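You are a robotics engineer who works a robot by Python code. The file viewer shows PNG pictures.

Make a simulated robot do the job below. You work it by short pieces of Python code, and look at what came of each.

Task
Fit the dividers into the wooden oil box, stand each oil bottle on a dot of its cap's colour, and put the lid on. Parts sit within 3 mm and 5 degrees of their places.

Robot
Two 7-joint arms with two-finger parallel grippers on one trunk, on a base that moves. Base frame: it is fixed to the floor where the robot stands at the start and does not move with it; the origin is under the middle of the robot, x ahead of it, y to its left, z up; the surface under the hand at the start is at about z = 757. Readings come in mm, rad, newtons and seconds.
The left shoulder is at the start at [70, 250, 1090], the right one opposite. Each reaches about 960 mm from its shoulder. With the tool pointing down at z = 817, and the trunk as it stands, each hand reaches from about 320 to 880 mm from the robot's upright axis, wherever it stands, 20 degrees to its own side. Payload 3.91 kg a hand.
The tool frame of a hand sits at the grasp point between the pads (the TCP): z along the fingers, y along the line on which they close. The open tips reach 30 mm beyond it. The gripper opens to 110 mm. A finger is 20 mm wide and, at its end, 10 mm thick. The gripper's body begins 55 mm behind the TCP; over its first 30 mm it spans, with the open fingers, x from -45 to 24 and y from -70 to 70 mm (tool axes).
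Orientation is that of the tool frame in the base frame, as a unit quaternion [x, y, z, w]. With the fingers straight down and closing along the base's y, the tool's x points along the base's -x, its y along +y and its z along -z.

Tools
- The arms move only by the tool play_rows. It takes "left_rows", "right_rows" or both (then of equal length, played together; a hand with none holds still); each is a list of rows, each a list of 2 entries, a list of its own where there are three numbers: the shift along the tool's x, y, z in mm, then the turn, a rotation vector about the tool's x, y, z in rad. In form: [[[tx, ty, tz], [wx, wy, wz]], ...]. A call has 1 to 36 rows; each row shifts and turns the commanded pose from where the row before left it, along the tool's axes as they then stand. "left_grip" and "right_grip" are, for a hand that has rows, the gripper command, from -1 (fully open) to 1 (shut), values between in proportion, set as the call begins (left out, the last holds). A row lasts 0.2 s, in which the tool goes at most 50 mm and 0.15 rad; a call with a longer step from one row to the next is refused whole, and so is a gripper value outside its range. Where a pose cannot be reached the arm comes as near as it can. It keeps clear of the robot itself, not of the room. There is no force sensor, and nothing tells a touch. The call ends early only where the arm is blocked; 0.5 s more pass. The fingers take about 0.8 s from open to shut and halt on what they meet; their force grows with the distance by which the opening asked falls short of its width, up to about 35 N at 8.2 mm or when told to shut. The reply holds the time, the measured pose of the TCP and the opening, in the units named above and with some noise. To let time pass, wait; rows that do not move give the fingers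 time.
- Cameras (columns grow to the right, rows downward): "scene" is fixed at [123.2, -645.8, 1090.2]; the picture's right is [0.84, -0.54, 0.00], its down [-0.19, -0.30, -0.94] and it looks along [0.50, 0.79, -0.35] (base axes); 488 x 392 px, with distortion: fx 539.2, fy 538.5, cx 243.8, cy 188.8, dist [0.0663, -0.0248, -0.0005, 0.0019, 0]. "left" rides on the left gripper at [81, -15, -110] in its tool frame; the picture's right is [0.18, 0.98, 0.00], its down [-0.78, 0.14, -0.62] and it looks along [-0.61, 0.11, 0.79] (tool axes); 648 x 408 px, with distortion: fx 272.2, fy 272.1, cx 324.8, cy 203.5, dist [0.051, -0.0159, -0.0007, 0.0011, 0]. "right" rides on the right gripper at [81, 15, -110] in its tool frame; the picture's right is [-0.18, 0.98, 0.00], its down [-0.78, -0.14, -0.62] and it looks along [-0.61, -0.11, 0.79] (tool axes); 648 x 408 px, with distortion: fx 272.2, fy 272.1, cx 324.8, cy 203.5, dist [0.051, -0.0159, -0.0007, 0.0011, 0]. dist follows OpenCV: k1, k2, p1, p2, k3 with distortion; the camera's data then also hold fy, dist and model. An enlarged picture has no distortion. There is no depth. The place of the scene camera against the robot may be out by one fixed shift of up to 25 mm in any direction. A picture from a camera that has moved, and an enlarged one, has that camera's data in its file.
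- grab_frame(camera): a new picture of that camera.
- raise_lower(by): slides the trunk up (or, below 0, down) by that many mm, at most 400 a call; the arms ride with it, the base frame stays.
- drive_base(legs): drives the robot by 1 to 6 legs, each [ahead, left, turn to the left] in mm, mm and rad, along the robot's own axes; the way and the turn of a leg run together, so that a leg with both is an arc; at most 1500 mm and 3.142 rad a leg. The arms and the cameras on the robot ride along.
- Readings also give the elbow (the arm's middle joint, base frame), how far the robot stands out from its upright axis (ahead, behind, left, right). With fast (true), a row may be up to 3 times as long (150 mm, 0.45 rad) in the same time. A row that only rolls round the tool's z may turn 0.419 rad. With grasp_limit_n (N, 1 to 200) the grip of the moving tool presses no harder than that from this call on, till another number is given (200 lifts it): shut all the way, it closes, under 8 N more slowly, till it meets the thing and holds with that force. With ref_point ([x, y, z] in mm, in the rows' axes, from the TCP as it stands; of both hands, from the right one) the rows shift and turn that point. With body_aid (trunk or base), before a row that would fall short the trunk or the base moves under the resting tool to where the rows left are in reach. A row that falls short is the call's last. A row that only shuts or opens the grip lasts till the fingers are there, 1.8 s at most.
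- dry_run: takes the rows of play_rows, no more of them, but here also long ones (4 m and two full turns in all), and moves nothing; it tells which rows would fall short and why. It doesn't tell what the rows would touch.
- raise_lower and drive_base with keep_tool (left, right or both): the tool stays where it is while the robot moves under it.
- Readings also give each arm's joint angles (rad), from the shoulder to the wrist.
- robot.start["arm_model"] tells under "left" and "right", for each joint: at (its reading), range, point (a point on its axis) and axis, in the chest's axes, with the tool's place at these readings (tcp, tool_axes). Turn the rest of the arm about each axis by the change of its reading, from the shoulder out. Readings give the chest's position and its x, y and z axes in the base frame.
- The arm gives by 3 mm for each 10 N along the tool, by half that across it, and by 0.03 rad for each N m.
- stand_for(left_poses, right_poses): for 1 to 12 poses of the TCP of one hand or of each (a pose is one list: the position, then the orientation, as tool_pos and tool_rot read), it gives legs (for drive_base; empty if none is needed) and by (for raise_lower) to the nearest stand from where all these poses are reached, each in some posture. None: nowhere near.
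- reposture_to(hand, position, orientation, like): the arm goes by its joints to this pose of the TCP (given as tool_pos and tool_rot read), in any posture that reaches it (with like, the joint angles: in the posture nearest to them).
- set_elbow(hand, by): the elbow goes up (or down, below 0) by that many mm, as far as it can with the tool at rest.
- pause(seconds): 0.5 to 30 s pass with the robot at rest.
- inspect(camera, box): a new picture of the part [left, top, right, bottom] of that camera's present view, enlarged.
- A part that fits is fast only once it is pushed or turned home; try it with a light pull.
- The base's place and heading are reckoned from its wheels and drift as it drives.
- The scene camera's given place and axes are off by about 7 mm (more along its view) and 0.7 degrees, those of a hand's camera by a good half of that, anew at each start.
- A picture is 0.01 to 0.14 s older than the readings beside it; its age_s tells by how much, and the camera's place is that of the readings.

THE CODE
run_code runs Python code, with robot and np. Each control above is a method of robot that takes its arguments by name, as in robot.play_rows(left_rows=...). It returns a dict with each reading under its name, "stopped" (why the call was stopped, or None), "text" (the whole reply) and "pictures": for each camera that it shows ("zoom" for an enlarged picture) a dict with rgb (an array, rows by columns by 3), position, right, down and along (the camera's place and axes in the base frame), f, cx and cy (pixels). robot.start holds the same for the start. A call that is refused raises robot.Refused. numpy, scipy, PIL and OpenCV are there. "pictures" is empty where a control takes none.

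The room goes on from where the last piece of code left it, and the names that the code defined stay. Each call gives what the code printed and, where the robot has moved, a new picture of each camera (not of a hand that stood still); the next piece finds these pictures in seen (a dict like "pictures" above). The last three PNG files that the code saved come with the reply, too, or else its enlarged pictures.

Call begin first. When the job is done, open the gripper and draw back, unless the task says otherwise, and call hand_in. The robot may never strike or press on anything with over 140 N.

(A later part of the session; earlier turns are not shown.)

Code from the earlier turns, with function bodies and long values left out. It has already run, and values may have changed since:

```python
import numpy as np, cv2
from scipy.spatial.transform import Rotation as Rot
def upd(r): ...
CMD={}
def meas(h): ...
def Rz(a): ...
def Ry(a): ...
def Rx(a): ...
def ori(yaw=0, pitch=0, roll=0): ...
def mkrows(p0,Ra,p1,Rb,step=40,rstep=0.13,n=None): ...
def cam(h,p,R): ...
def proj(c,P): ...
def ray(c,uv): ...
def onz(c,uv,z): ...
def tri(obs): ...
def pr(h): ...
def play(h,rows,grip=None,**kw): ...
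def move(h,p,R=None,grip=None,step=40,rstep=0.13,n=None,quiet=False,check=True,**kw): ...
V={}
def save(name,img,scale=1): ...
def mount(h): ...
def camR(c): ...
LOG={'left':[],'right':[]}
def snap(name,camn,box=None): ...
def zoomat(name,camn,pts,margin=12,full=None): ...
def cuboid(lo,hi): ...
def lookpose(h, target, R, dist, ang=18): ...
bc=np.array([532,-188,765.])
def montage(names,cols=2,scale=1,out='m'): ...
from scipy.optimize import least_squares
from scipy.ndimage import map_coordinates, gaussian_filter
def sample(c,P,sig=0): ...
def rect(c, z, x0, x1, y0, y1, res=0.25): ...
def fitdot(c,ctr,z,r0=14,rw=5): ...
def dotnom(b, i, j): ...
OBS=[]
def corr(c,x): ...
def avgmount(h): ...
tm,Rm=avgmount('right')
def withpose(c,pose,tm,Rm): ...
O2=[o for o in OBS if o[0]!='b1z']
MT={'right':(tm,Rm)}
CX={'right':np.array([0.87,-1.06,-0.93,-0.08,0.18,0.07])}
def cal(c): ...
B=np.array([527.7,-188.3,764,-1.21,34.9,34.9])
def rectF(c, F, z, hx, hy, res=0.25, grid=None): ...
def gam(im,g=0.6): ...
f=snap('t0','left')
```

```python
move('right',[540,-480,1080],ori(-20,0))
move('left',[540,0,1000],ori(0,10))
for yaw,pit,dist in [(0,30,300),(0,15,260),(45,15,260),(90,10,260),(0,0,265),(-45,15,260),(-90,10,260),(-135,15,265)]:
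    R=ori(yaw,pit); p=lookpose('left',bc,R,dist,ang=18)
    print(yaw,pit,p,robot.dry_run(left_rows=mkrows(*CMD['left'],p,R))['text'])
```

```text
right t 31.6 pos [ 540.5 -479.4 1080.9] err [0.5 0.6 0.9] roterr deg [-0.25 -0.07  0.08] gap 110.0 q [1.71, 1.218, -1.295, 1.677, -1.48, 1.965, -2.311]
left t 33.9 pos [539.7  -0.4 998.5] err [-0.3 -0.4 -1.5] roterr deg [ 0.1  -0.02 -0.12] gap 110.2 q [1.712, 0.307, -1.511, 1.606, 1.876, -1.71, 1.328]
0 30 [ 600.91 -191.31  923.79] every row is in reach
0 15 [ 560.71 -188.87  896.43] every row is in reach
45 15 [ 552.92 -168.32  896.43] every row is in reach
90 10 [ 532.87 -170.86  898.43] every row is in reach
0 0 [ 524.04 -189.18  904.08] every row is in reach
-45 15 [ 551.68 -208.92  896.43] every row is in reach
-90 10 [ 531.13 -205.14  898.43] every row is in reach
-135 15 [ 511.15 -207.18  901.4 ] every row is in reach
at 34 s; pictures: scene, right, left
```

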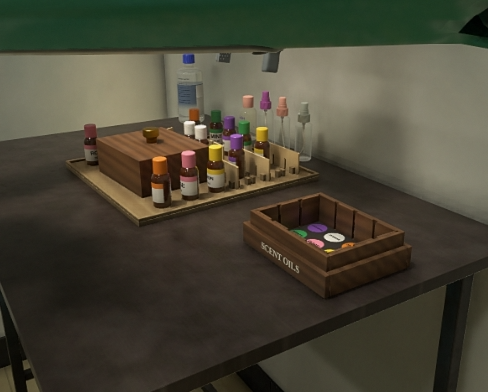

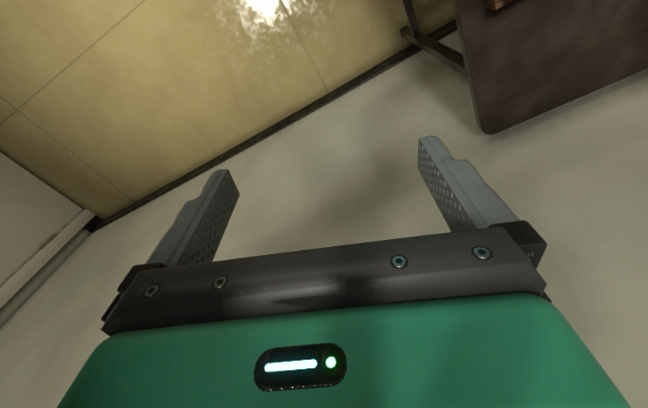

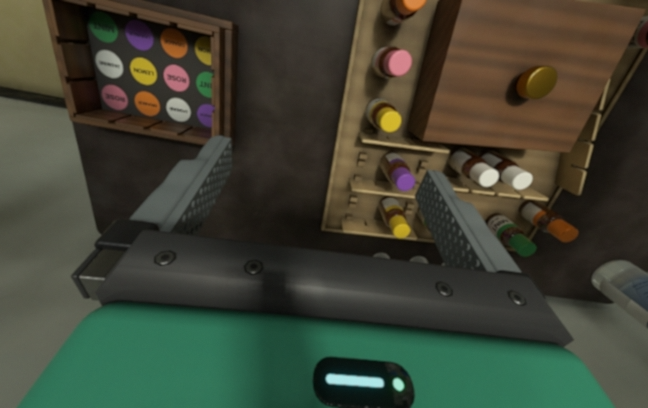

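```python
move('left',[560,-180,980],ori(0,15),quiet=True)
for i,(yaw,pit,dist) in enumerate([(0,30,300),(0,15,260),(45,15,260),(90,10,260),(90,0,330),(0,0,265),(-45,15,260),(-90,10,260),(-135,15,265),(-90,0,300)]):
    R=ori(yaw,pit); p=lookpose('left',bc,R,dist,ang=18)
    try: move('left',p,R)
    except RuntimeError as e: print(e); continue
    upd(robot.pause(seconds=0.5))
    f=snap(f'cl{i}','left')
    zoomat(f'cl{i}z','left',cuboid([468,-266,762],[588,-110,802]),margin=4,full=f)
MT['left']=avgmount('left'); CX['left']=np.zeros(6); print(MT['left'])
OL=[]
for n in [f'cl{i}z' for i in range(10) if f'cl{i}z' in V]:
    c=cal(n); line=[]
    for i in range(3):
        for j in range(4):
            p=dotnom(B,i,j); ctr,r,inl=fitdot(c,p[:2],B[2],rw=7)
            if inl>0.85 and abs(r-13.5)<0.7: OL.append((n,i,j,proj(c,[*ctr,B[2]])[0])); line.append([*(ctr-p[:2]),r])
    print(n,len(line),np.mean(line,0),np.std(line,0))
```

```text
left t 36.5 pos [ 598.8 -191.8  923.5] err [-2.11 -0.49 -0.29] roterr deg [-0.03  0.27 -0.11] gap 110.2 q [1.559, -0.401, -1.527, 0.445, 1.934, -1.916, 0.918]
left t 38.0 pos [ 559.3 -189.8  896.6] err [-1.41 -0.93  0.17] roterr deg [ 0.03 -0.05  0.23] gap 110.2 q [1.569, -0.19, -1.604, 1.035, 1.829, -1.625, 1.23]
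left t 40.4 pos [ 551.  -168.4  897.9] err [-1.92 -0.08  1.47] roterr deg [ 0.08  0.08 -0.06] gap 110.2 q [1.578, -0.023, -1.611, 1.293, 1.815, -1.403, 2.077]
left t 42.8 pos [ 531.7 -172.1  897.7] err [-1.17 -1.24 -0.73] roterr deg [-0.06  0.01  0.08] gap 110.2 q [1.751, -0.023, -1.803, 1.47, 1.798, -1.183, 3.014]
left t 44.3 pos [ 535.4 -216.5  965.3] err [-1.74  1.29  0.13] roterr deg [0.08 0.41 0.16] gap 110.2 q [1.841, -0.22, -1.744, 1.203, 1.904, -1.454, 2.951]
left t 47.8 pos [ 521.6 -190.   903.2] err [-2.44 -0.82 -0.88] roterr deg [ 0.   -0.11 -0.11] gap 110.2 q [1.691, -0.136, -1.721, 1.353, 1.719, -1.433, 1.468]
left t 50.2 pos [ 550.3 -208.9  897.1] err [-1.38  0.02  0.67] roterr deg [0.03 0.04 0.05] gap 110.2 q [1.611, -0.33, -1.689, 0.915, 1.794, -1.723, 0.457]
left t 52.6 pos [ 528.8 -205.3  898.8] err [-2.33 -0.16  0.37] roterr deg [ 0.06  0.17 -0.07] gap 110.2 q [1.669, -0.269, -1.705, 1.157, 1.696, -1.632, -0.159]
left t 55.0 pos [ 510.1 -207.   901.7] err [-1.05  0.18  0.3 ] roterr deg [ 0.16 -0.35 -0.06] gap 110.2 q [1.714, -0.264, -1.73, 1.325, 1.56, -1.6, -0.782]
left t 57.4 pos [ 526.8 -169.9  937. ] err [-1.89 -1.61  0.02] roterr deg [ 0.08  0.08 -0.  ] gap 110.2 q [1.688, -0.079, -1.614, 1.393, 1.695, -1.539, -0.105]
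(array([  80.73,  -14.5 , -110.01]), array([[ 0.18, -0.78, -0.61],
       [ 0.98,  0.14,  0.11],
       [ 0.  , -0.62,  0.79]]))
cl0z 12 [ 0.46  2.41 13.76] [0.44 0.53 0.05]
cl1z 12 [ 1.2   2.19 13.81] [0.51 0.59 0.06]
cl2z 12 [-0.85  2.85 13.88] [0.53 0.7  0.06]
cl3z 12 [-2.76  0.8  13.81] [0.45 0.59 0.06]
cl4z 11 [-2.78  3.08 13.85] [0.48 0.67 0.08]
cl5z 8 [ 0.91  2.53 13.81] [0.35 0.43 0.05]
cl6z 12 [ 2.63  0.82 13.81] [0.43 0.47 0.08]
cl7z 12 [ 2.45 -1.33 13.82] [0.43 0.6  0.08]
cl8z 11 [ 1.35 -2.27 13.85] [0.48 0.55 0.09]
cl9z 9 [ 2.84 -2.51 13.88] [0.46 0.54 0.08]
at 58 s; pictures: scene, left, 139_zoom.png, 144_zoom.png, 149_zoom.png
```

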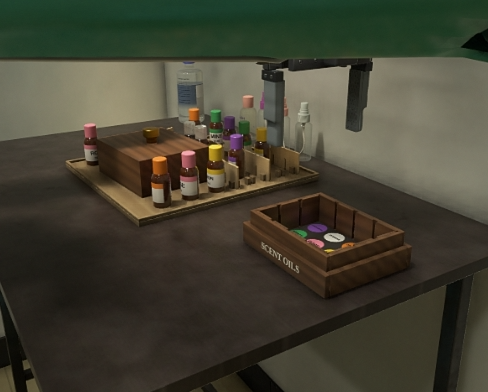

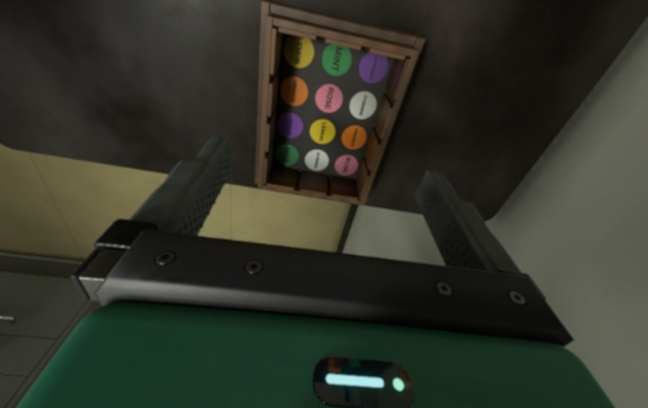

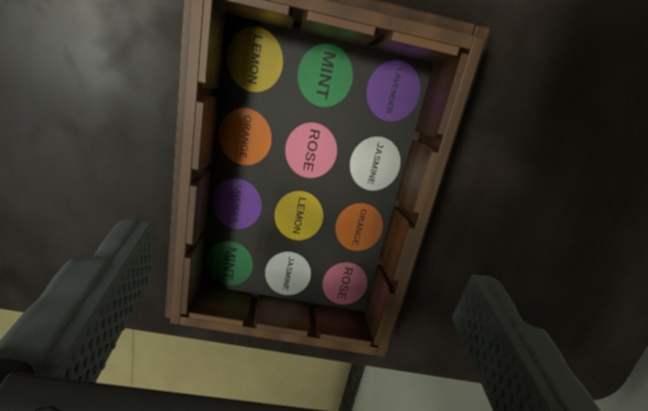

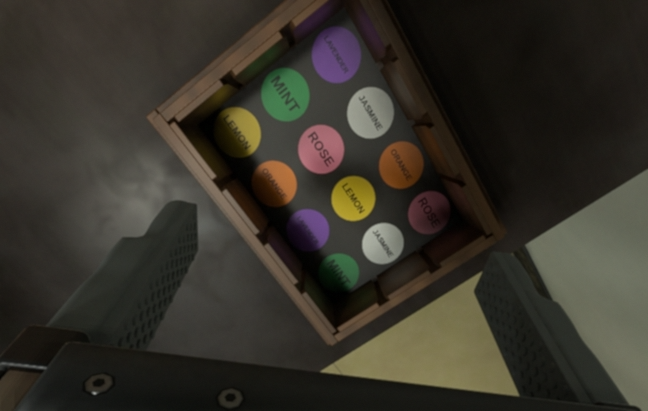

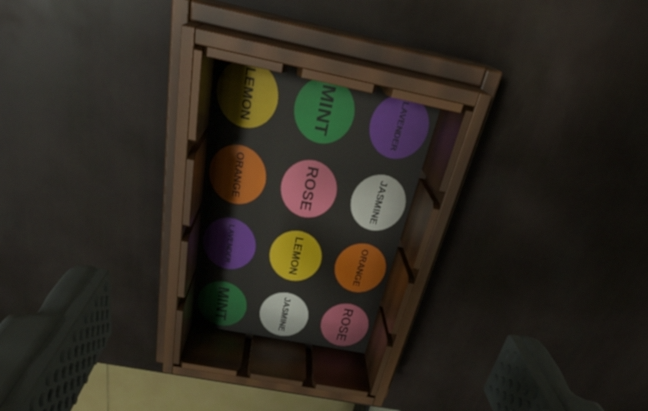

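```python
def mixed(c):
    h=c['cam']; a=withpose(c,c['tool'],*MT[h]); d=dict(c); d['position']=(a['position']+c['position'])/2
    d['right'],d['down'],d['along']=Rot.from_matrix([camR(a),camR(c)]).mean().as_matrix().T
    return d
ALL=O2+OL
bs={n:mixed(V[n]) for n in set(o[0] for o in ALL)}
grp={n:[o for o in ALL if o[0]==n] for n in bs}
def res(x):
    b=np.r_[x[12:17],x[16]]; out=[]
    for n in sorted(bs):
        c=corr(bs[n],x[:6] if V[n]['cam']=='left' else x[6:12])
        P=np.array([dotnom(b,o[1],o[2]) for o in grp[n]]); uv=np.array([o[3] for o in grp[n]])
        e=(proj(c,P)-uv)*270/V[n]['f']; m=e.mean(0)
        out.extend(m/0.45); out.extend(((e-m)/0.15).ravel())
    return np.r_[out,x[:3]/2.5,x[3:6]/0.25,x[6:9]/2.5,x[9:12]/0.25]
f=least_squares(res,np.r_[np.zeros(12),B[:5]]); print(f.x,np.std(f.fun))
print(np.sqrt(np.diag(np.linalg.inv(f.jac.T@f.jac))))
CX['left']=f.x[:6]; CX['right']=f.x[6:12]; B=np.r_[f.x[12:17],f.x[16]]
for n in sorted(bs):
    c=cal(n); P=np.array([dotnom(B,o[1],o[2]) for o in grp[n]]); uv=np.array([o[3] for o in grp[n]])
    e=onz(c,uv,B[2])-P; print(n,e.mean(0)[:2],e.std(0)[:2])
c=snap('fL','left',[120,120,280,220]); c2=snap('fR','left',[380,150,540,250])
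montage(['fL','fR'],cols=2)
```

```text
[  -2.37   -0.16    0.62    0.27   -0.03    0.21    1.04    0.61   -3.37    0.03    0.2    -0.07  527.86 -188.37  765.62   -1.06   35.04] 0.5387041220109084
[0.46 0.6  0.95 0.09 0.11 0.15 0.57 0.69 0.94 0.12 0.12 0.16 0.09 0.08 0.51 0.17 0.12]
cl0z [-0.42 -0.03] [0.06 0.06]
cl1z [ 0.11 -0.26] [0.06 0.05]
cl2z [0.11 0.45] [0.09 0.13]
cl3z [-0.35 -0.23] [0.04 0.03]
cl4z [-0.32  1.27] [0.1  0.13]
cl5z [-0.97 -0.03] [0.04 0.16]
cl6z [ 0.03 -0.19] [0.07 0.1 ]
cl7z [-0.21 -0.13] [0.06 0.06]
cl8z [0.1  0.23] [0.05 0.06]
cl9z [ 0.04 -0.5 ] [0.06 0.06]
cr0z [-0.11 -0.23] [0.04 0.06]
cr1z [0.66 0.52] [0.03 0.07]
cr2z [-0.43  0.42] [0.03 0.06]
cr3z [-0.33 -0.41] [0.06 0.04]
cr4z [ 0.02 -0.25] [0.04 0.05]
cr5z [-0.58  0.11] [0.06 0.06]
cr6z [-0.01 -0.11] [0.08 0.07]
at 58 s; pictures: m.png
```

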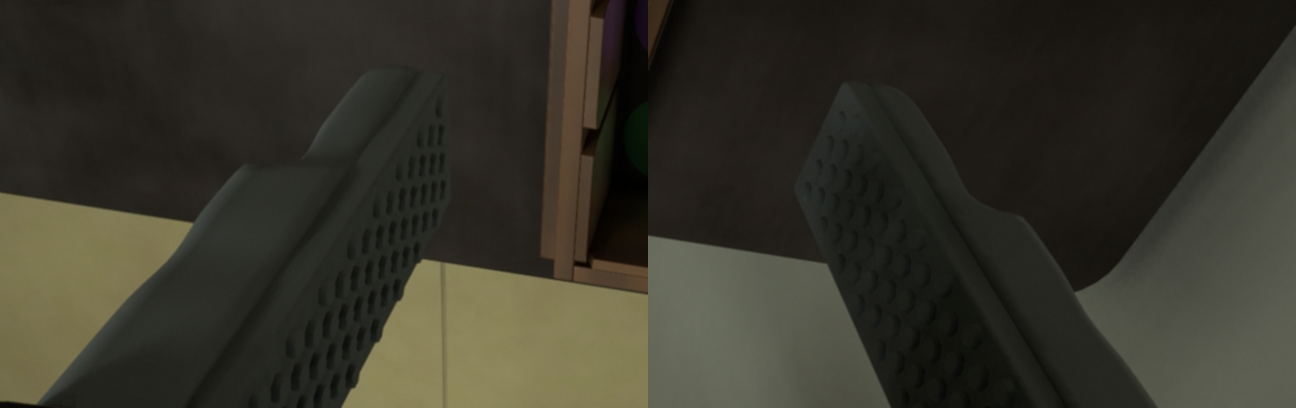

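```python
def toolof(c):
    h=c['cam']; m=mixed(c); t,Rm=MT[h]; R=camR(m)@Rm.T; return m['position']-R@t,R
def overlay(name,segs,scale=2,g=0.7,col=(255,0,0),c=None):
    c=c or cal(name); im=cv2.resize(gam(c['rgb'],g),None,fx=scale,fy=scale,interpolation=cv2.INTER_CUBIC)
    for s in segs:
        uv=(proj(c,np.array(s,float))+0.5)*scale-0.5
        if len(uv)==1: cv2.drawMarker(im,tuple(np.round(uv[0]).astype(int).tolist()),col,cv2.MARKER_CROSS,9,1)
        else: cv2.polylines(im,[np.round(uv*16).astype(np.int32)],False,col,1,cv2.LINE_AA,4)
    return im
p,R=toolof(V['fL'])
def fing(s,g=55.1): return [[p+R@np.array(q) for q in [(10,s*g,-40),(10,s*g,30),(-10,s*g,30),(-10,s*g,-40)]],[p+R@np.array(q) for q in [(10,s*g,30),(10,s*(g+10),30),(10,s*(g+10),0)]]]
save('m',np.hstack([overlay('fL',fing(-1),1.4),overlay('fR',fing(1),1.4)]))
c=snap('sf','scene',[240,50,390,170]); save('m2',gam(c['rgb']),2)
```

```text
at 58 s; pictures: m.png, m2.png
```

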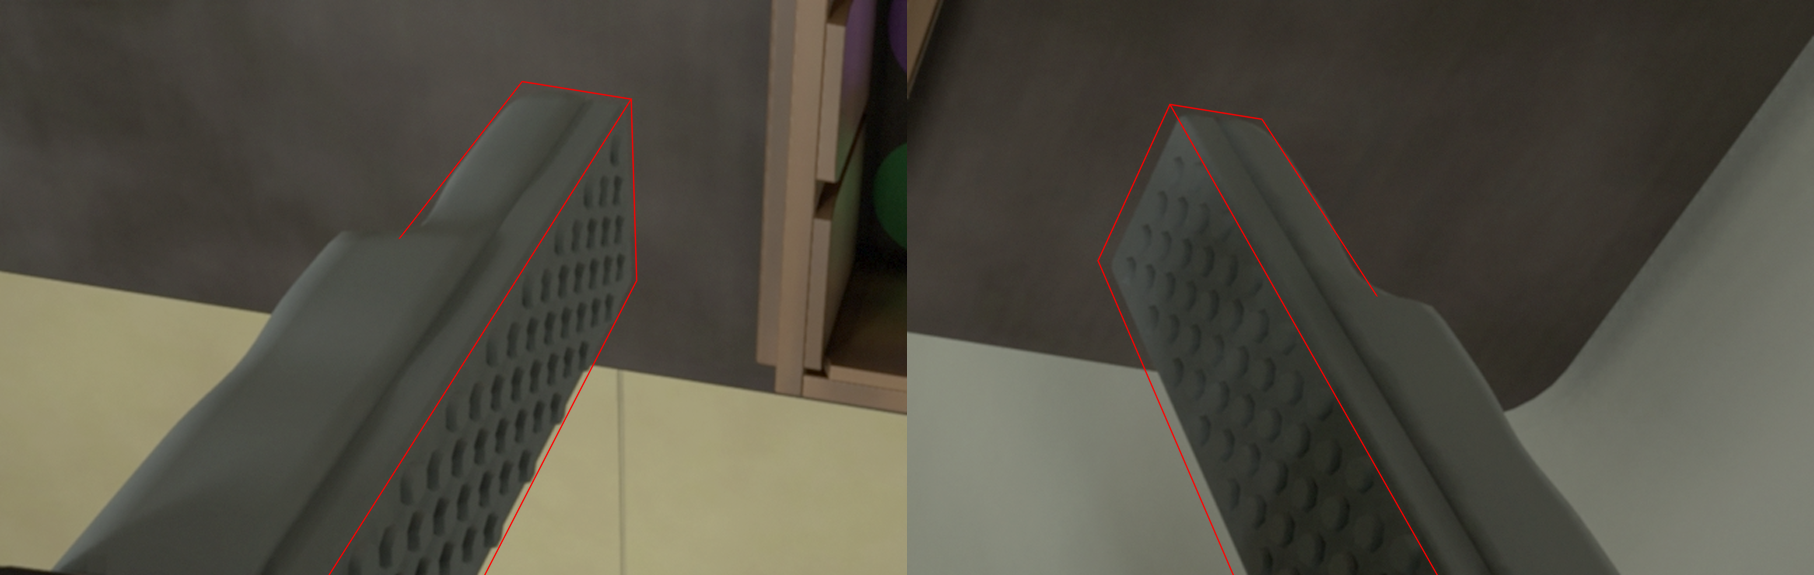

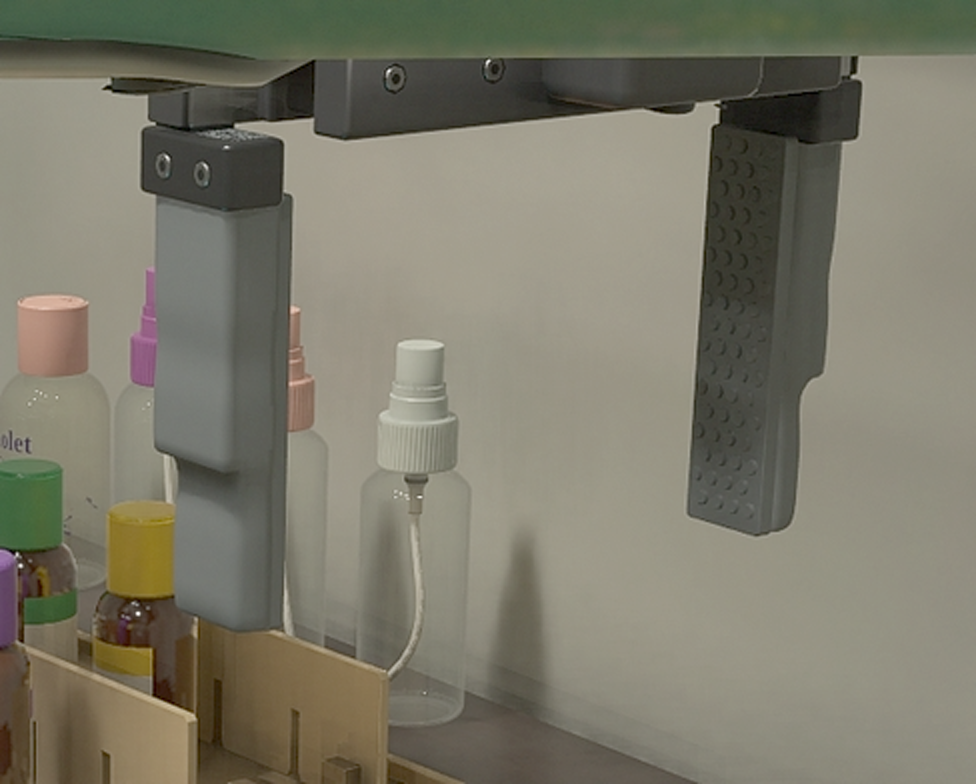

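```python
def rebase(h,k=12):
    # fold the mean reading error into the tracked command
    L=LOG[h][-k:]; dp=np.mean([ (t[0]+(pos-t[1]@MT[h][0]))/2-cm[0] for t,cm,pos,Rc in L],0)
    dR=Rot.from_matrix([t[1]@cm[1].T for t,cm,pos,Rc in L]).mean()
    print('rebase',dp,np.degrees(dR.as_rotvec())); CMD[h]=(CMD[h][0]+dp,dR.as_matrix()@CMD[h][1])
rebase('left',20)
move('left',[540,0,990],ori(-90,0),quiet=True)
views=[('s0',[610,60,950],ori(-90,5)),('s1',[600,190,950],ori(-90,10)),('s2',[590,260,950],ori(0,5)),('s3',[620,130,950],ori(0,0)),('s4',[490,190,960],ori(0,10))]
for n,p,R in views:
    move('left',p,R); upd(robot.pause(seconds=0.5))
    snap(n,'left'); snap(n+'z','left',[130,0,520,245])
montage([v[0]+'z' for v in views],cols=2,scale=1.3)
```

```text
rebase [-1.61 -0.34  0.06] [0.08 0.04 0.01]
left t 60.3 pos [609.7  62.3 950. ] err [-0.3  2.3  0. ] roterr deg [-0.06 -0.25  0.07] gap 110.2 q [1.721, 0.38, -1.641, 1.564, 1.672, -1.632, -0.394]
left t 62.0 pos [599.5 191.6 949.6] err [-0.5  1.6 -0.4] roterr deg [-0.02  0.1  -0.24] gap 110.2 q [1.756, 0.637, -1.71, 1.712, 1.625, -1.672, -0.513]
left t 65.4 pos [589.7 260.8 950.4] err [-0.3  0.8  0.4] roterr deg [ 0.12 -0.07  0.22] gap 110.2 q [1.768, 0.833, -1.716, 1.719, 1.765, -1.604, 0.88]
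left t 67.2 pos [618.3 130.1 950.6] err [-1.7  0.1  0.6] roterr deg [0.   0.   0.11] gap 110.2 q [1.744, 0.555, -1.695, 1.625, 1.71, -1.527, 1.061]
left t 69.0 pos [487.8 189.  960.5] err [-2.2 -1.   0.5] roterr deg [ 0.15 -0.48  0.45] gap 110.2 q [1.756, 0.806, -1.651, 1.99, 1.861, -1.63, 1.187]
at 69 s; pictures: scene, left, m.png
```

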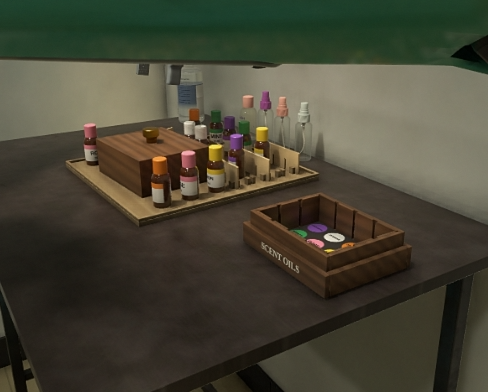

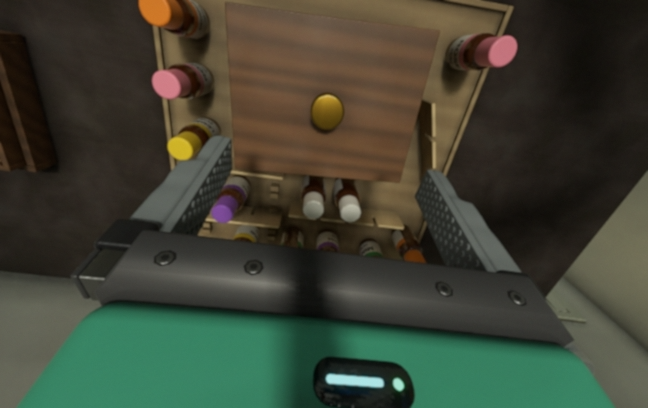

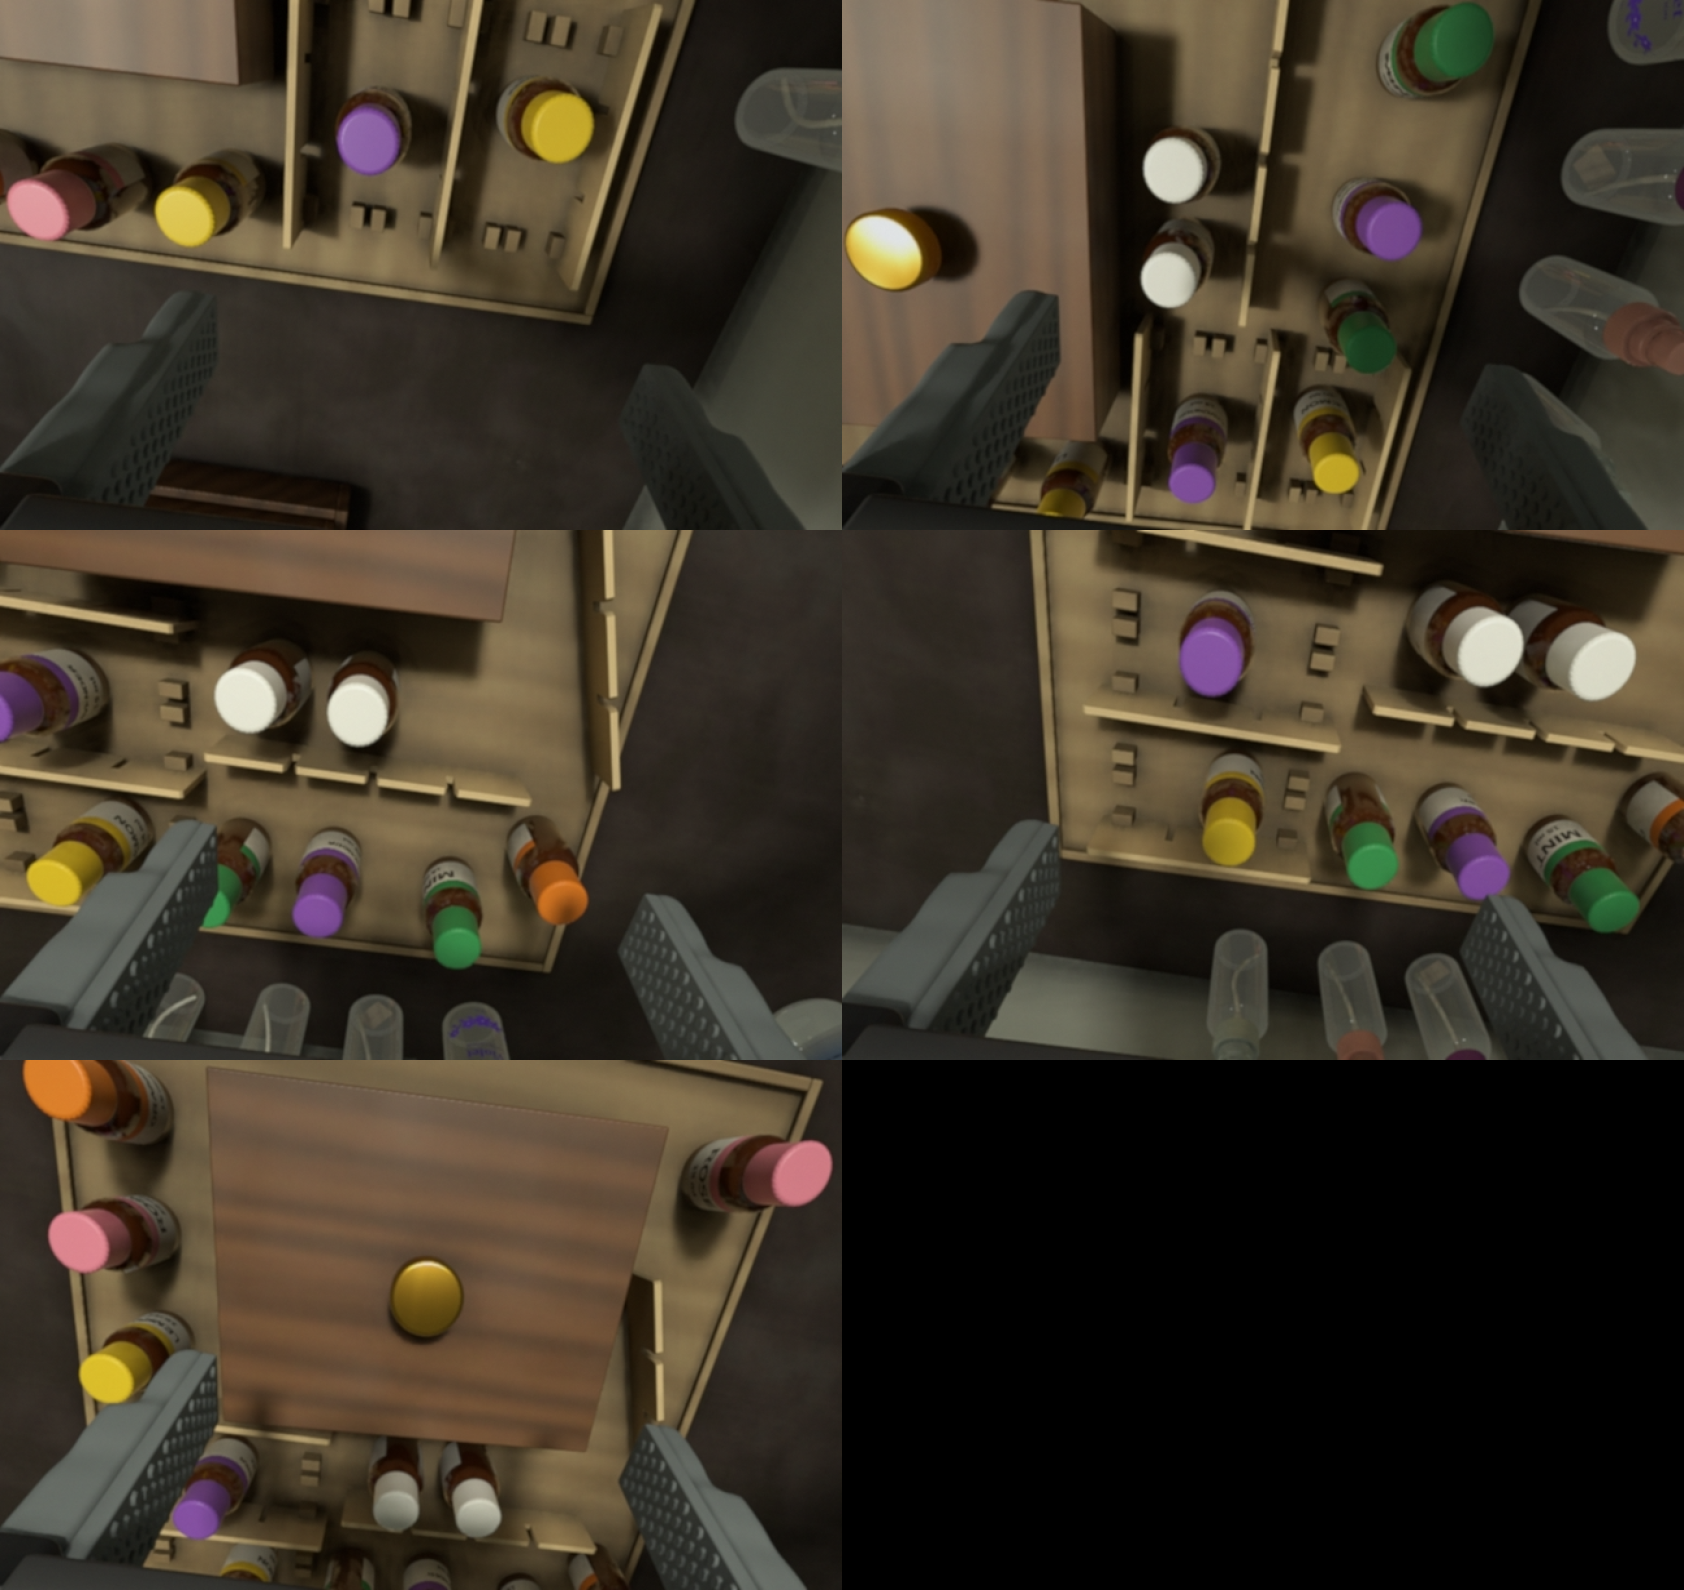

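```python
def M(U,Vv):
    k=int(Vv//530)*2+int(U//842); n=f's{k}z'; H,W=V[n]['rgb'].shape[:2]
    return (cal(n),((U%842+.5)*W/842-.5,(Vv%530+.5)*H/530-.5))
def T(*pts):
    P,e=tri([M(*p) for p in pts]); return P,np.abs(e).max()
caps={'purple1':[(368,140),(1192,478),(1211,662),(196,1518)],'yellow2':[(559,127),(1336,470),(55,880),(1229,842)],
'white1':[(1168,279),(246,700),(1489,652),(397,1510)],'white2':[(1173,171),(358,713),(1602,666),(477,1514)],
'green1':[(1368,349),(1372,864)],'purple2':[(1393,231),(318,914),(1484,875)],'green2':[(1461,39),(457,947),(1613,910)],
'yellow1':[(185,215),(107,1379)],'pink1':[(38,210),(79,1242)]}
CAP={}
for k,v in caps.items(): CAP[k]=T(*v)[0]; print(k,T(*v))
zc=np.mean([v[2] for v in CAP.values()]); print(zc)
for k,p in {'orange1':(58,1088),'pink2':(802,1173),'orange2':(563,901)}.items():
    c,uv=M(*p); CAP[k]=onz(c,uv,zc)[0]; print(k,CAP[k])
print('L1 near end',T((1243,322),(208,760),(1373,708)))
print('L1 slot1',T((1252,250),(294,769),(1457,722)))
print('L1 slot2',T((1262,161),(372,779),(1540,735)))
print('L1 slot3',T((1275,61),(451,791),(1617,747)))
print('S1 ends',T((288,246),(1130,519)),T((1140,334),(175,629),(1380,570),(330,1439)))
print('S2 ends',T((436,265),(1249,524),(1086,710)),T((1277,349),(182,793),(1338,748)))
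print('S3 ends',T((575,288),(1088,852)),T((657,8),(1407,368),(1310,879)))
print('lid',T((237,82),(1094,441),(221,1422)),T((1080,5),(501,620),(587,1451)))
print('knob',T((885,252),(427,1297)))
c,uv=M(616,788); print('L2',onz(c,uv,798)); c,uv=M(657,1282); print(onz(c,uv,798))
print('L2 slot',T((609,606),(660,1423)))
```

```text
purple1 (array([583.51, 102.68, 836.65]), np.float64(1.9))
yellow2 (array([647.46, 117.98, 836.95]), np.float64(1.0))
white1 (array([563.83, 193.35, 838.62]), np.float64(1.1))
white2 (array([561.35, 231.94, 837.54]), np.float64(1.3))
green1 (array([647.36, 177.65, 837.1 ]), np.float64(0.3))
purple2 (array([644.44, 225.11, 837.86]), np.float64(0.8))
green2 (array([650.56, 287.35, 838.23]), np.float64(1.1))
yellow1 (array([521.8 ,  66.87, 838.78]), np.float64(0.7))
pink1 (array([470.13,  59.72, 838.3 ]), np.float64(0.3))
837.7820218629015
orange1 [422.3   56.56 837.78]
pink2 [400.95 316.9  837.78]
orange2 [621.53 327.04 837.78]
L1 near end (array([597.15, 169.2 , 798.95]), np.float64(3.0))
L1 slot1 (array([595.38, 204.41, 800.86]), np.float64(3.2))
L1 slot2 (array([593.52, 239.34, 803.23]), np.float64(1.0))
L1 slot3 (array([592.78, 274.34, 802.23]), np.float64(1.2))
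S1 ends (array([553.14,  51.32, 802.11]), np.float64(0.6)) (array([550.03, 157.18, 800.45]), np.float64(2.2))
S2 ends (array([618.77,  51.64, 794.29]), np.float64(0.9)) (array([614.65, 158.56, 799.6 ]), np.float64(0.9))
S3 ends (array([682.72,  53.72, 800.54]), np.float64(0.4)) (array([678.7 , 160.02, 800.87]), np.float64(1.8))
lid (array([537.14, 111.27, 828.77]), np.float64(2.3)) (array([524.99, 276.65, 827.82]), np.float64(1.0))
knob (array([465.48, 189.2 , 849.99]), np.float64(0.6))
L2 [[580.73 348.02 798.  ]]
[[449.35 294.97 798.  ]]
L2 slot (array([514.15, 320.19, 800.35]), np.float64(0.1))
at 69 s; pictures: none, as the robot has not moved
```

```python
def drawgrid(im,hx,hy,res,xs=(),ys=(),col=(255,0,0)):
    im=im.copy()
    for x in xs: r=int(round((hx-x)/res)); im[r,::4]=col
    for y in ys: q=int(round((hy-y)/res)); im[::4,q]=col
    return im
F=(B[0],B[1],B[3])
# rim height by photo-consistency on the rim band
ns=['cr0z','cr1z','cr2z','cr3z','cr5z','cr6z','cl0z','cl1z','cl7z','cl3z']
for z in np.arange(799,807,1.0):
    w=[]
    for n in ns:
        g=rectF(cal(n),F,z,70,85,res=0.1).astype(float).sum(-1)
        # outer-edge positions along y (middle band)
        prof=g[600:800].mean(0); d=np.abs(np.gradient(gaussian_filter(prof,2))); y=85-np.arange(len(prof))*0.1
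        a=y[(y>67)&(y<70.5)][d[(y>67)&(y<70.5)].argmax()]; b=y[(y<-67)&(y>-70.5)][d[(y<-67)&(y>-70.5)].argmax()]
        w.append((a,b))
    print(z,np.mean(w,0),np.std(w,0))
save('m',gam(np.hstack([drawgrid(rectF(cal(n),F,802.5,65,82,res=0.16),65,82,0.16,(17.5,-17.5,54,-54),(35,0,-35,71.5,-71.5)) for n in ('cr1z','cl1z')])))
```

```text
799.0 [ 70.09 -70.13] [0.4  0.23]
800.0 [ 69.98 -70.17] [0.47 0.27]
801.0 [ 69.81 -70.02] [0.45 0.37]
802.0 [ 69.53 -69.78] [0.38 0.41]
803.0 [ 69.24 -69.45] [0.3  0.38]
804.0 [ 68.96 -69.11] [0.28 0.36]
805.0 [ 68.68 -68.78] [0.26 0.38]
806.0 [ 68.39 -68.46] [0.34 0.43]
at 69 s; pictures: none, as the robot has not moved
```

```python
for k,n in enumerate(('cr1z','cl1z')):
    save(f'm{k}',gam(drawgrid(rectF(cal(n),F,802.5,65,82,res=0.125),65,82,0.125,(17.5,-17.5,54,-54),(35,0,-35,71.5,-71.5))))
```

```text
at 69 s; pictures: m0.png, m1.png
```

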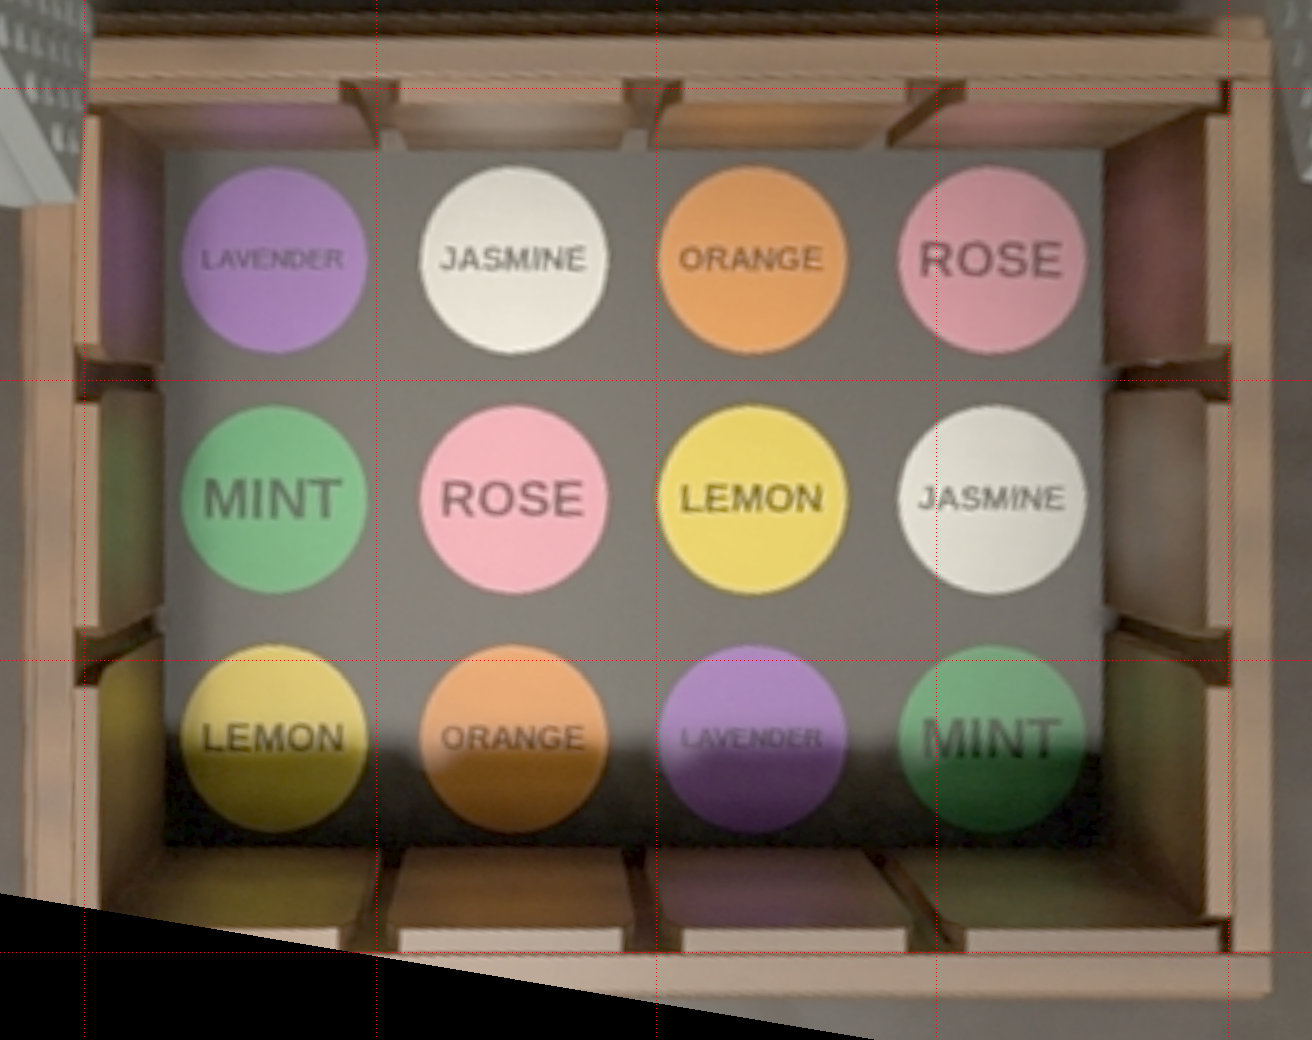

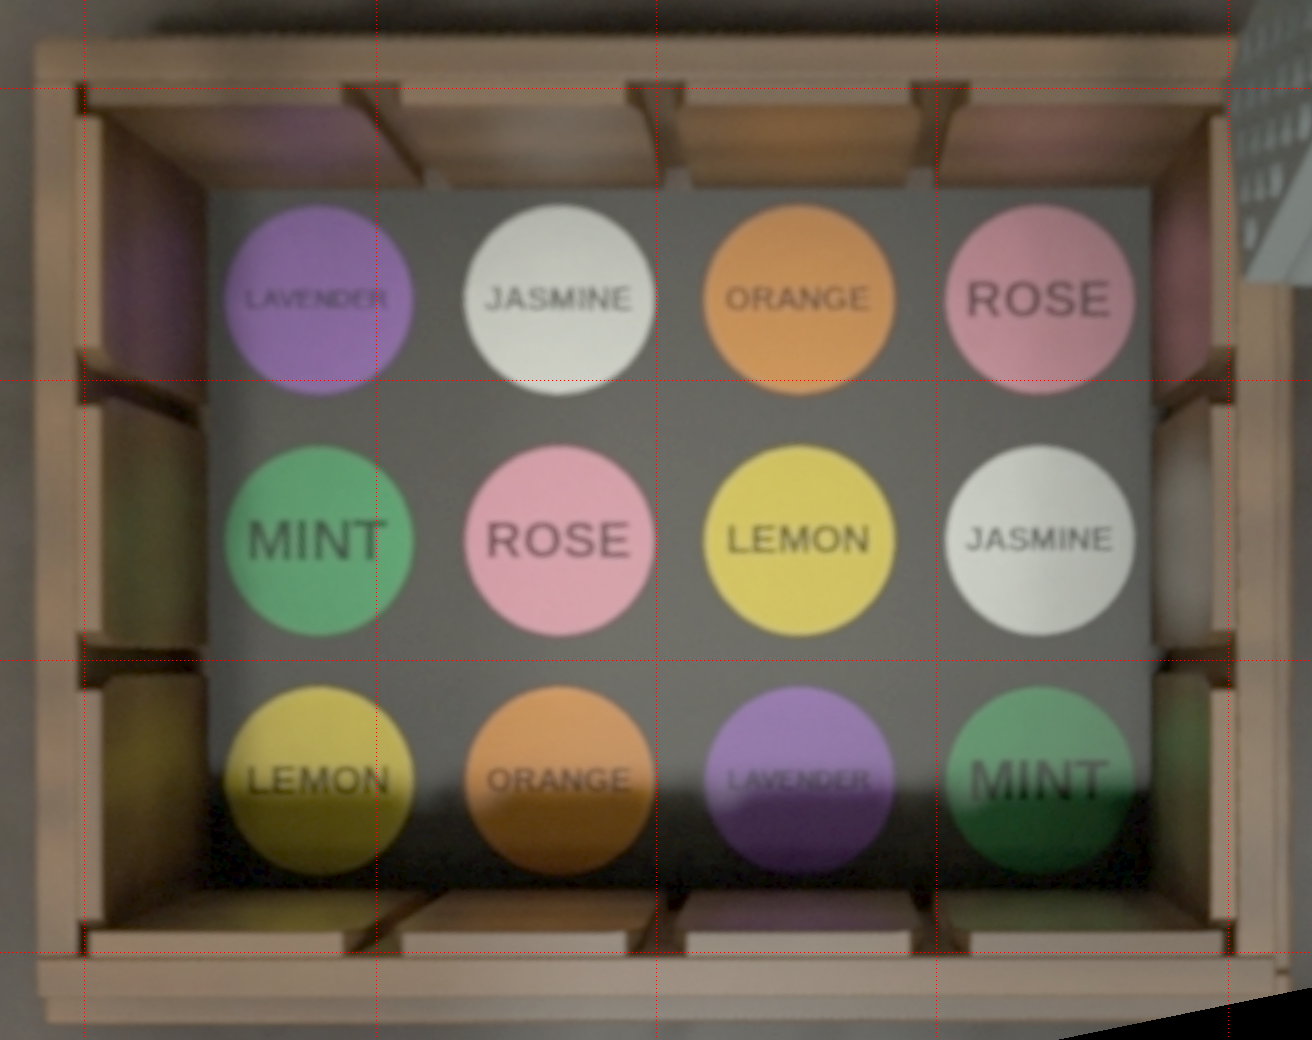

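```python
def G(gap): return float(1-2*gap/110.)
def est(h='left'):
    c=snap('_e',h); return toolof(c)
move('left',[594,215,930],ori(-87.6,0),grip=G(12))
upd(robot.pause(seconds=0.5))
f=snap('a0','left'); zoomat('a0z','left',cuboid([570,160,765],[615,320,802]),margin=6,full=f)
move('left',[594,245,890],ori(-87.6,0))
upd(robot.pause(seconds=0.5))
f=snap('a1','left'); zoomat('a1z','left',cuboid([570,160,765],[615,320,802]),margin=6,full=f)
save('m',np.hstack([gam(rectF(cal(n),(594,239.5,2.4),801.5,25,85,res=0.125)).transpose(1,0,2)[:,::-1] for n in ('a0z','a1z','s1z','s2z')]))
```

```text
left t 72.2 pos [592.7 214.7 930.4] err [-1.3 -0.3  0.4] roterr deg [ 0.24 -0.08 -0.13] gap 11.5 q [1.632, 0.771, -1.592, 1.768, 1.611, -1.583, -0.536]
left t 73.6 pos [594.  245.  890.8] err [0.  0.  0.8] roterr deg [ 0.17 -0.16  0.19] gap 11.5 q [1.581, 0.831, -1.618, 1.77, 1.564, -1.529, -0.588]
at 74 s; pictures: scene, left, m.png
```

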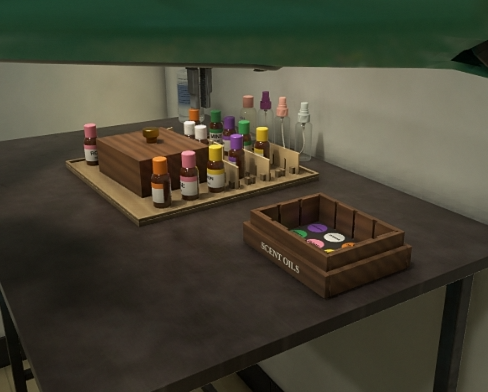

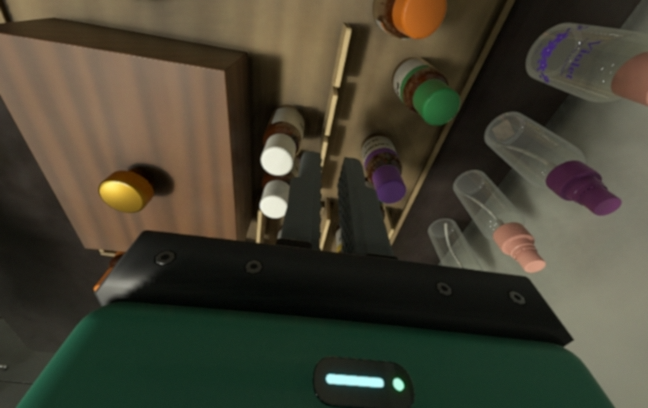

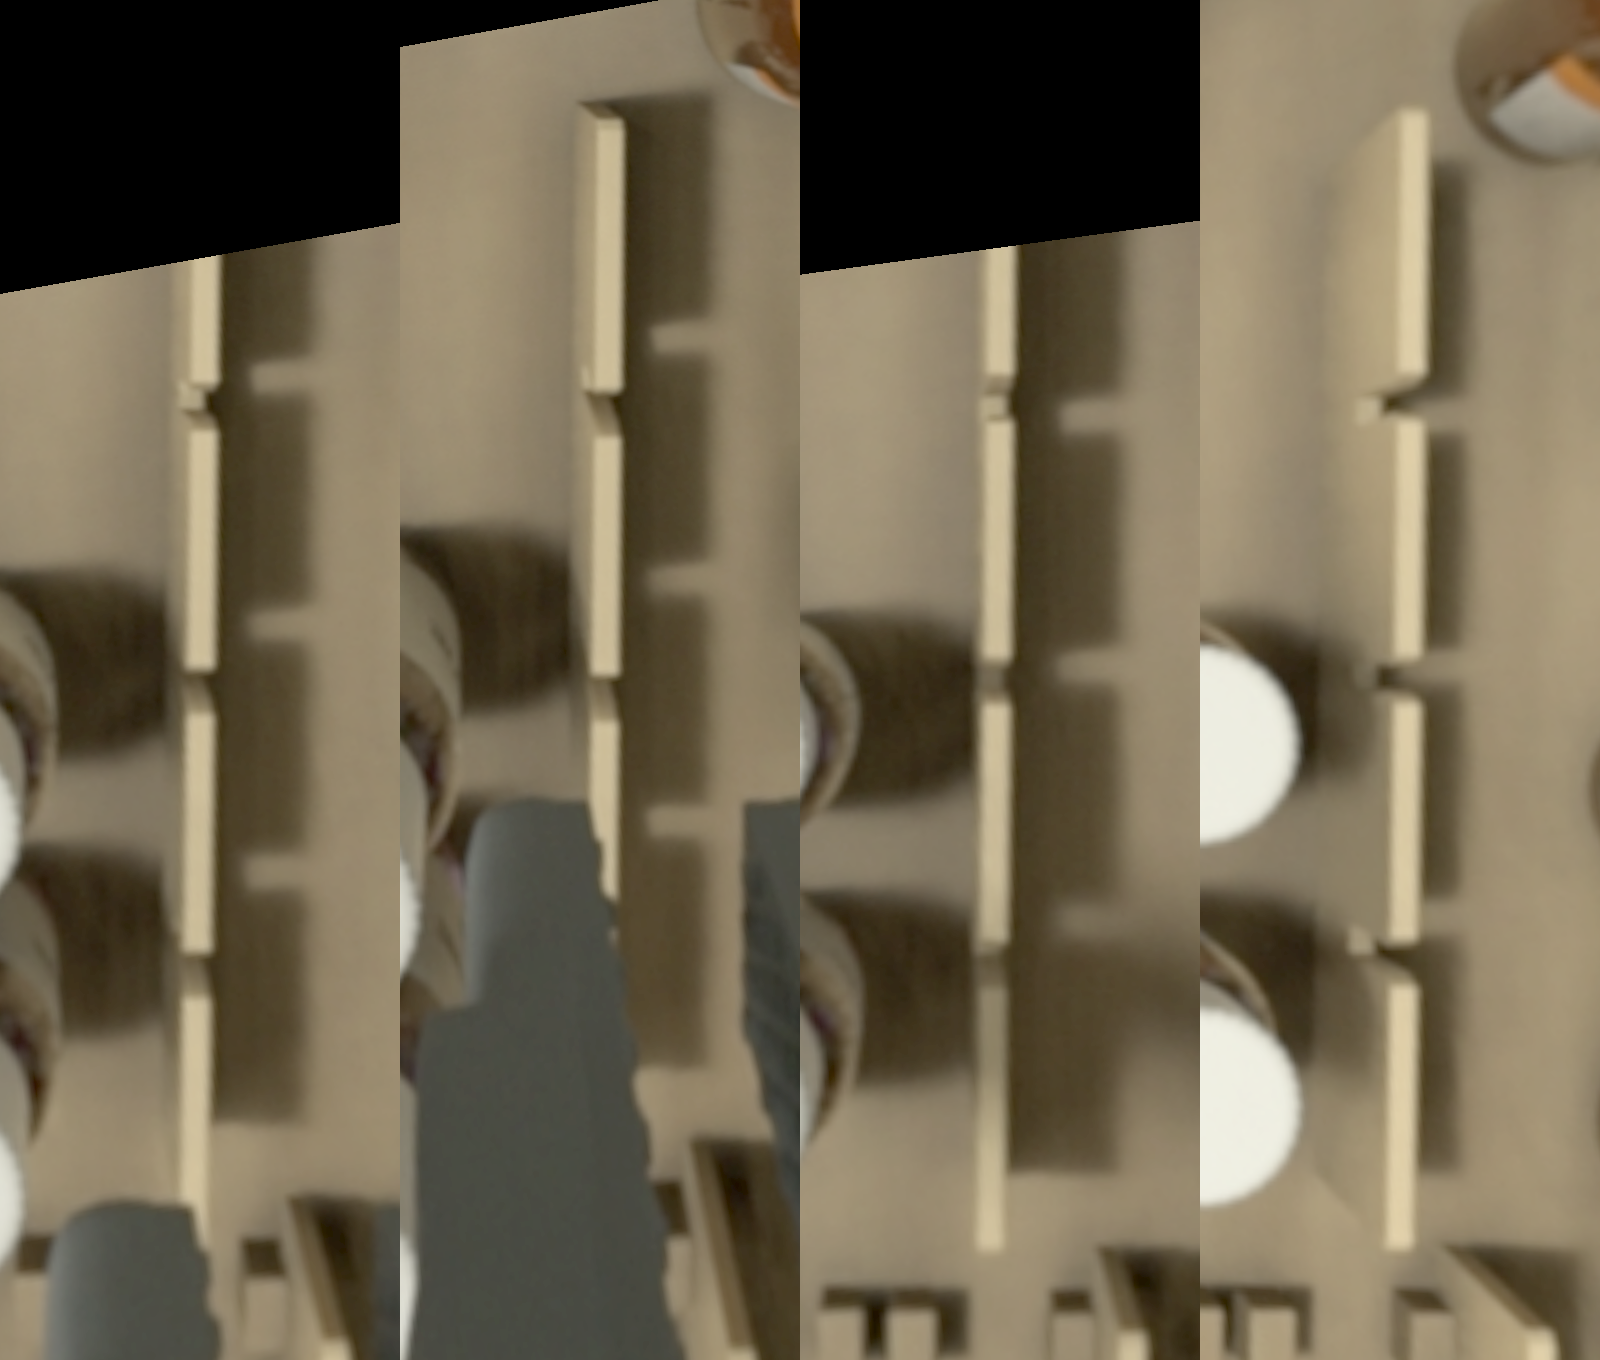

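```python
L1c=np.array([594.3,239.5]); yawL=1.7
gp=L1c+(Rz(yawL)@[0,10,0])[:2]
move('left',[*gp,845],ori(-90+yawL,0),step=15)
upd(robot.pause(seconds=0.5))
p,R=est(); print(p-CMD['left'][0],np.degrees(Rot.from_matrix(R@CMD['left'][1].T).as_rotvec()))
snap('a2z','left',[230,60,430,240])
save('m',gam(V['a2z']['rgb']),2)
```

```text
left t 75.2 pos [593.5 250.2 844.8] err [-0.5  0.7 -0.2] roterr deg [ 0.33 -0.16  0.08] gap 11.5 q [1.511, 0.833, -1.639, 1.758, 1.504, -1.47, -0.607]
[-0.01 -0.2   0.25] [ 0.29 -0.18  0.15]
at 76 s; pictures: scene, left, m.png
```

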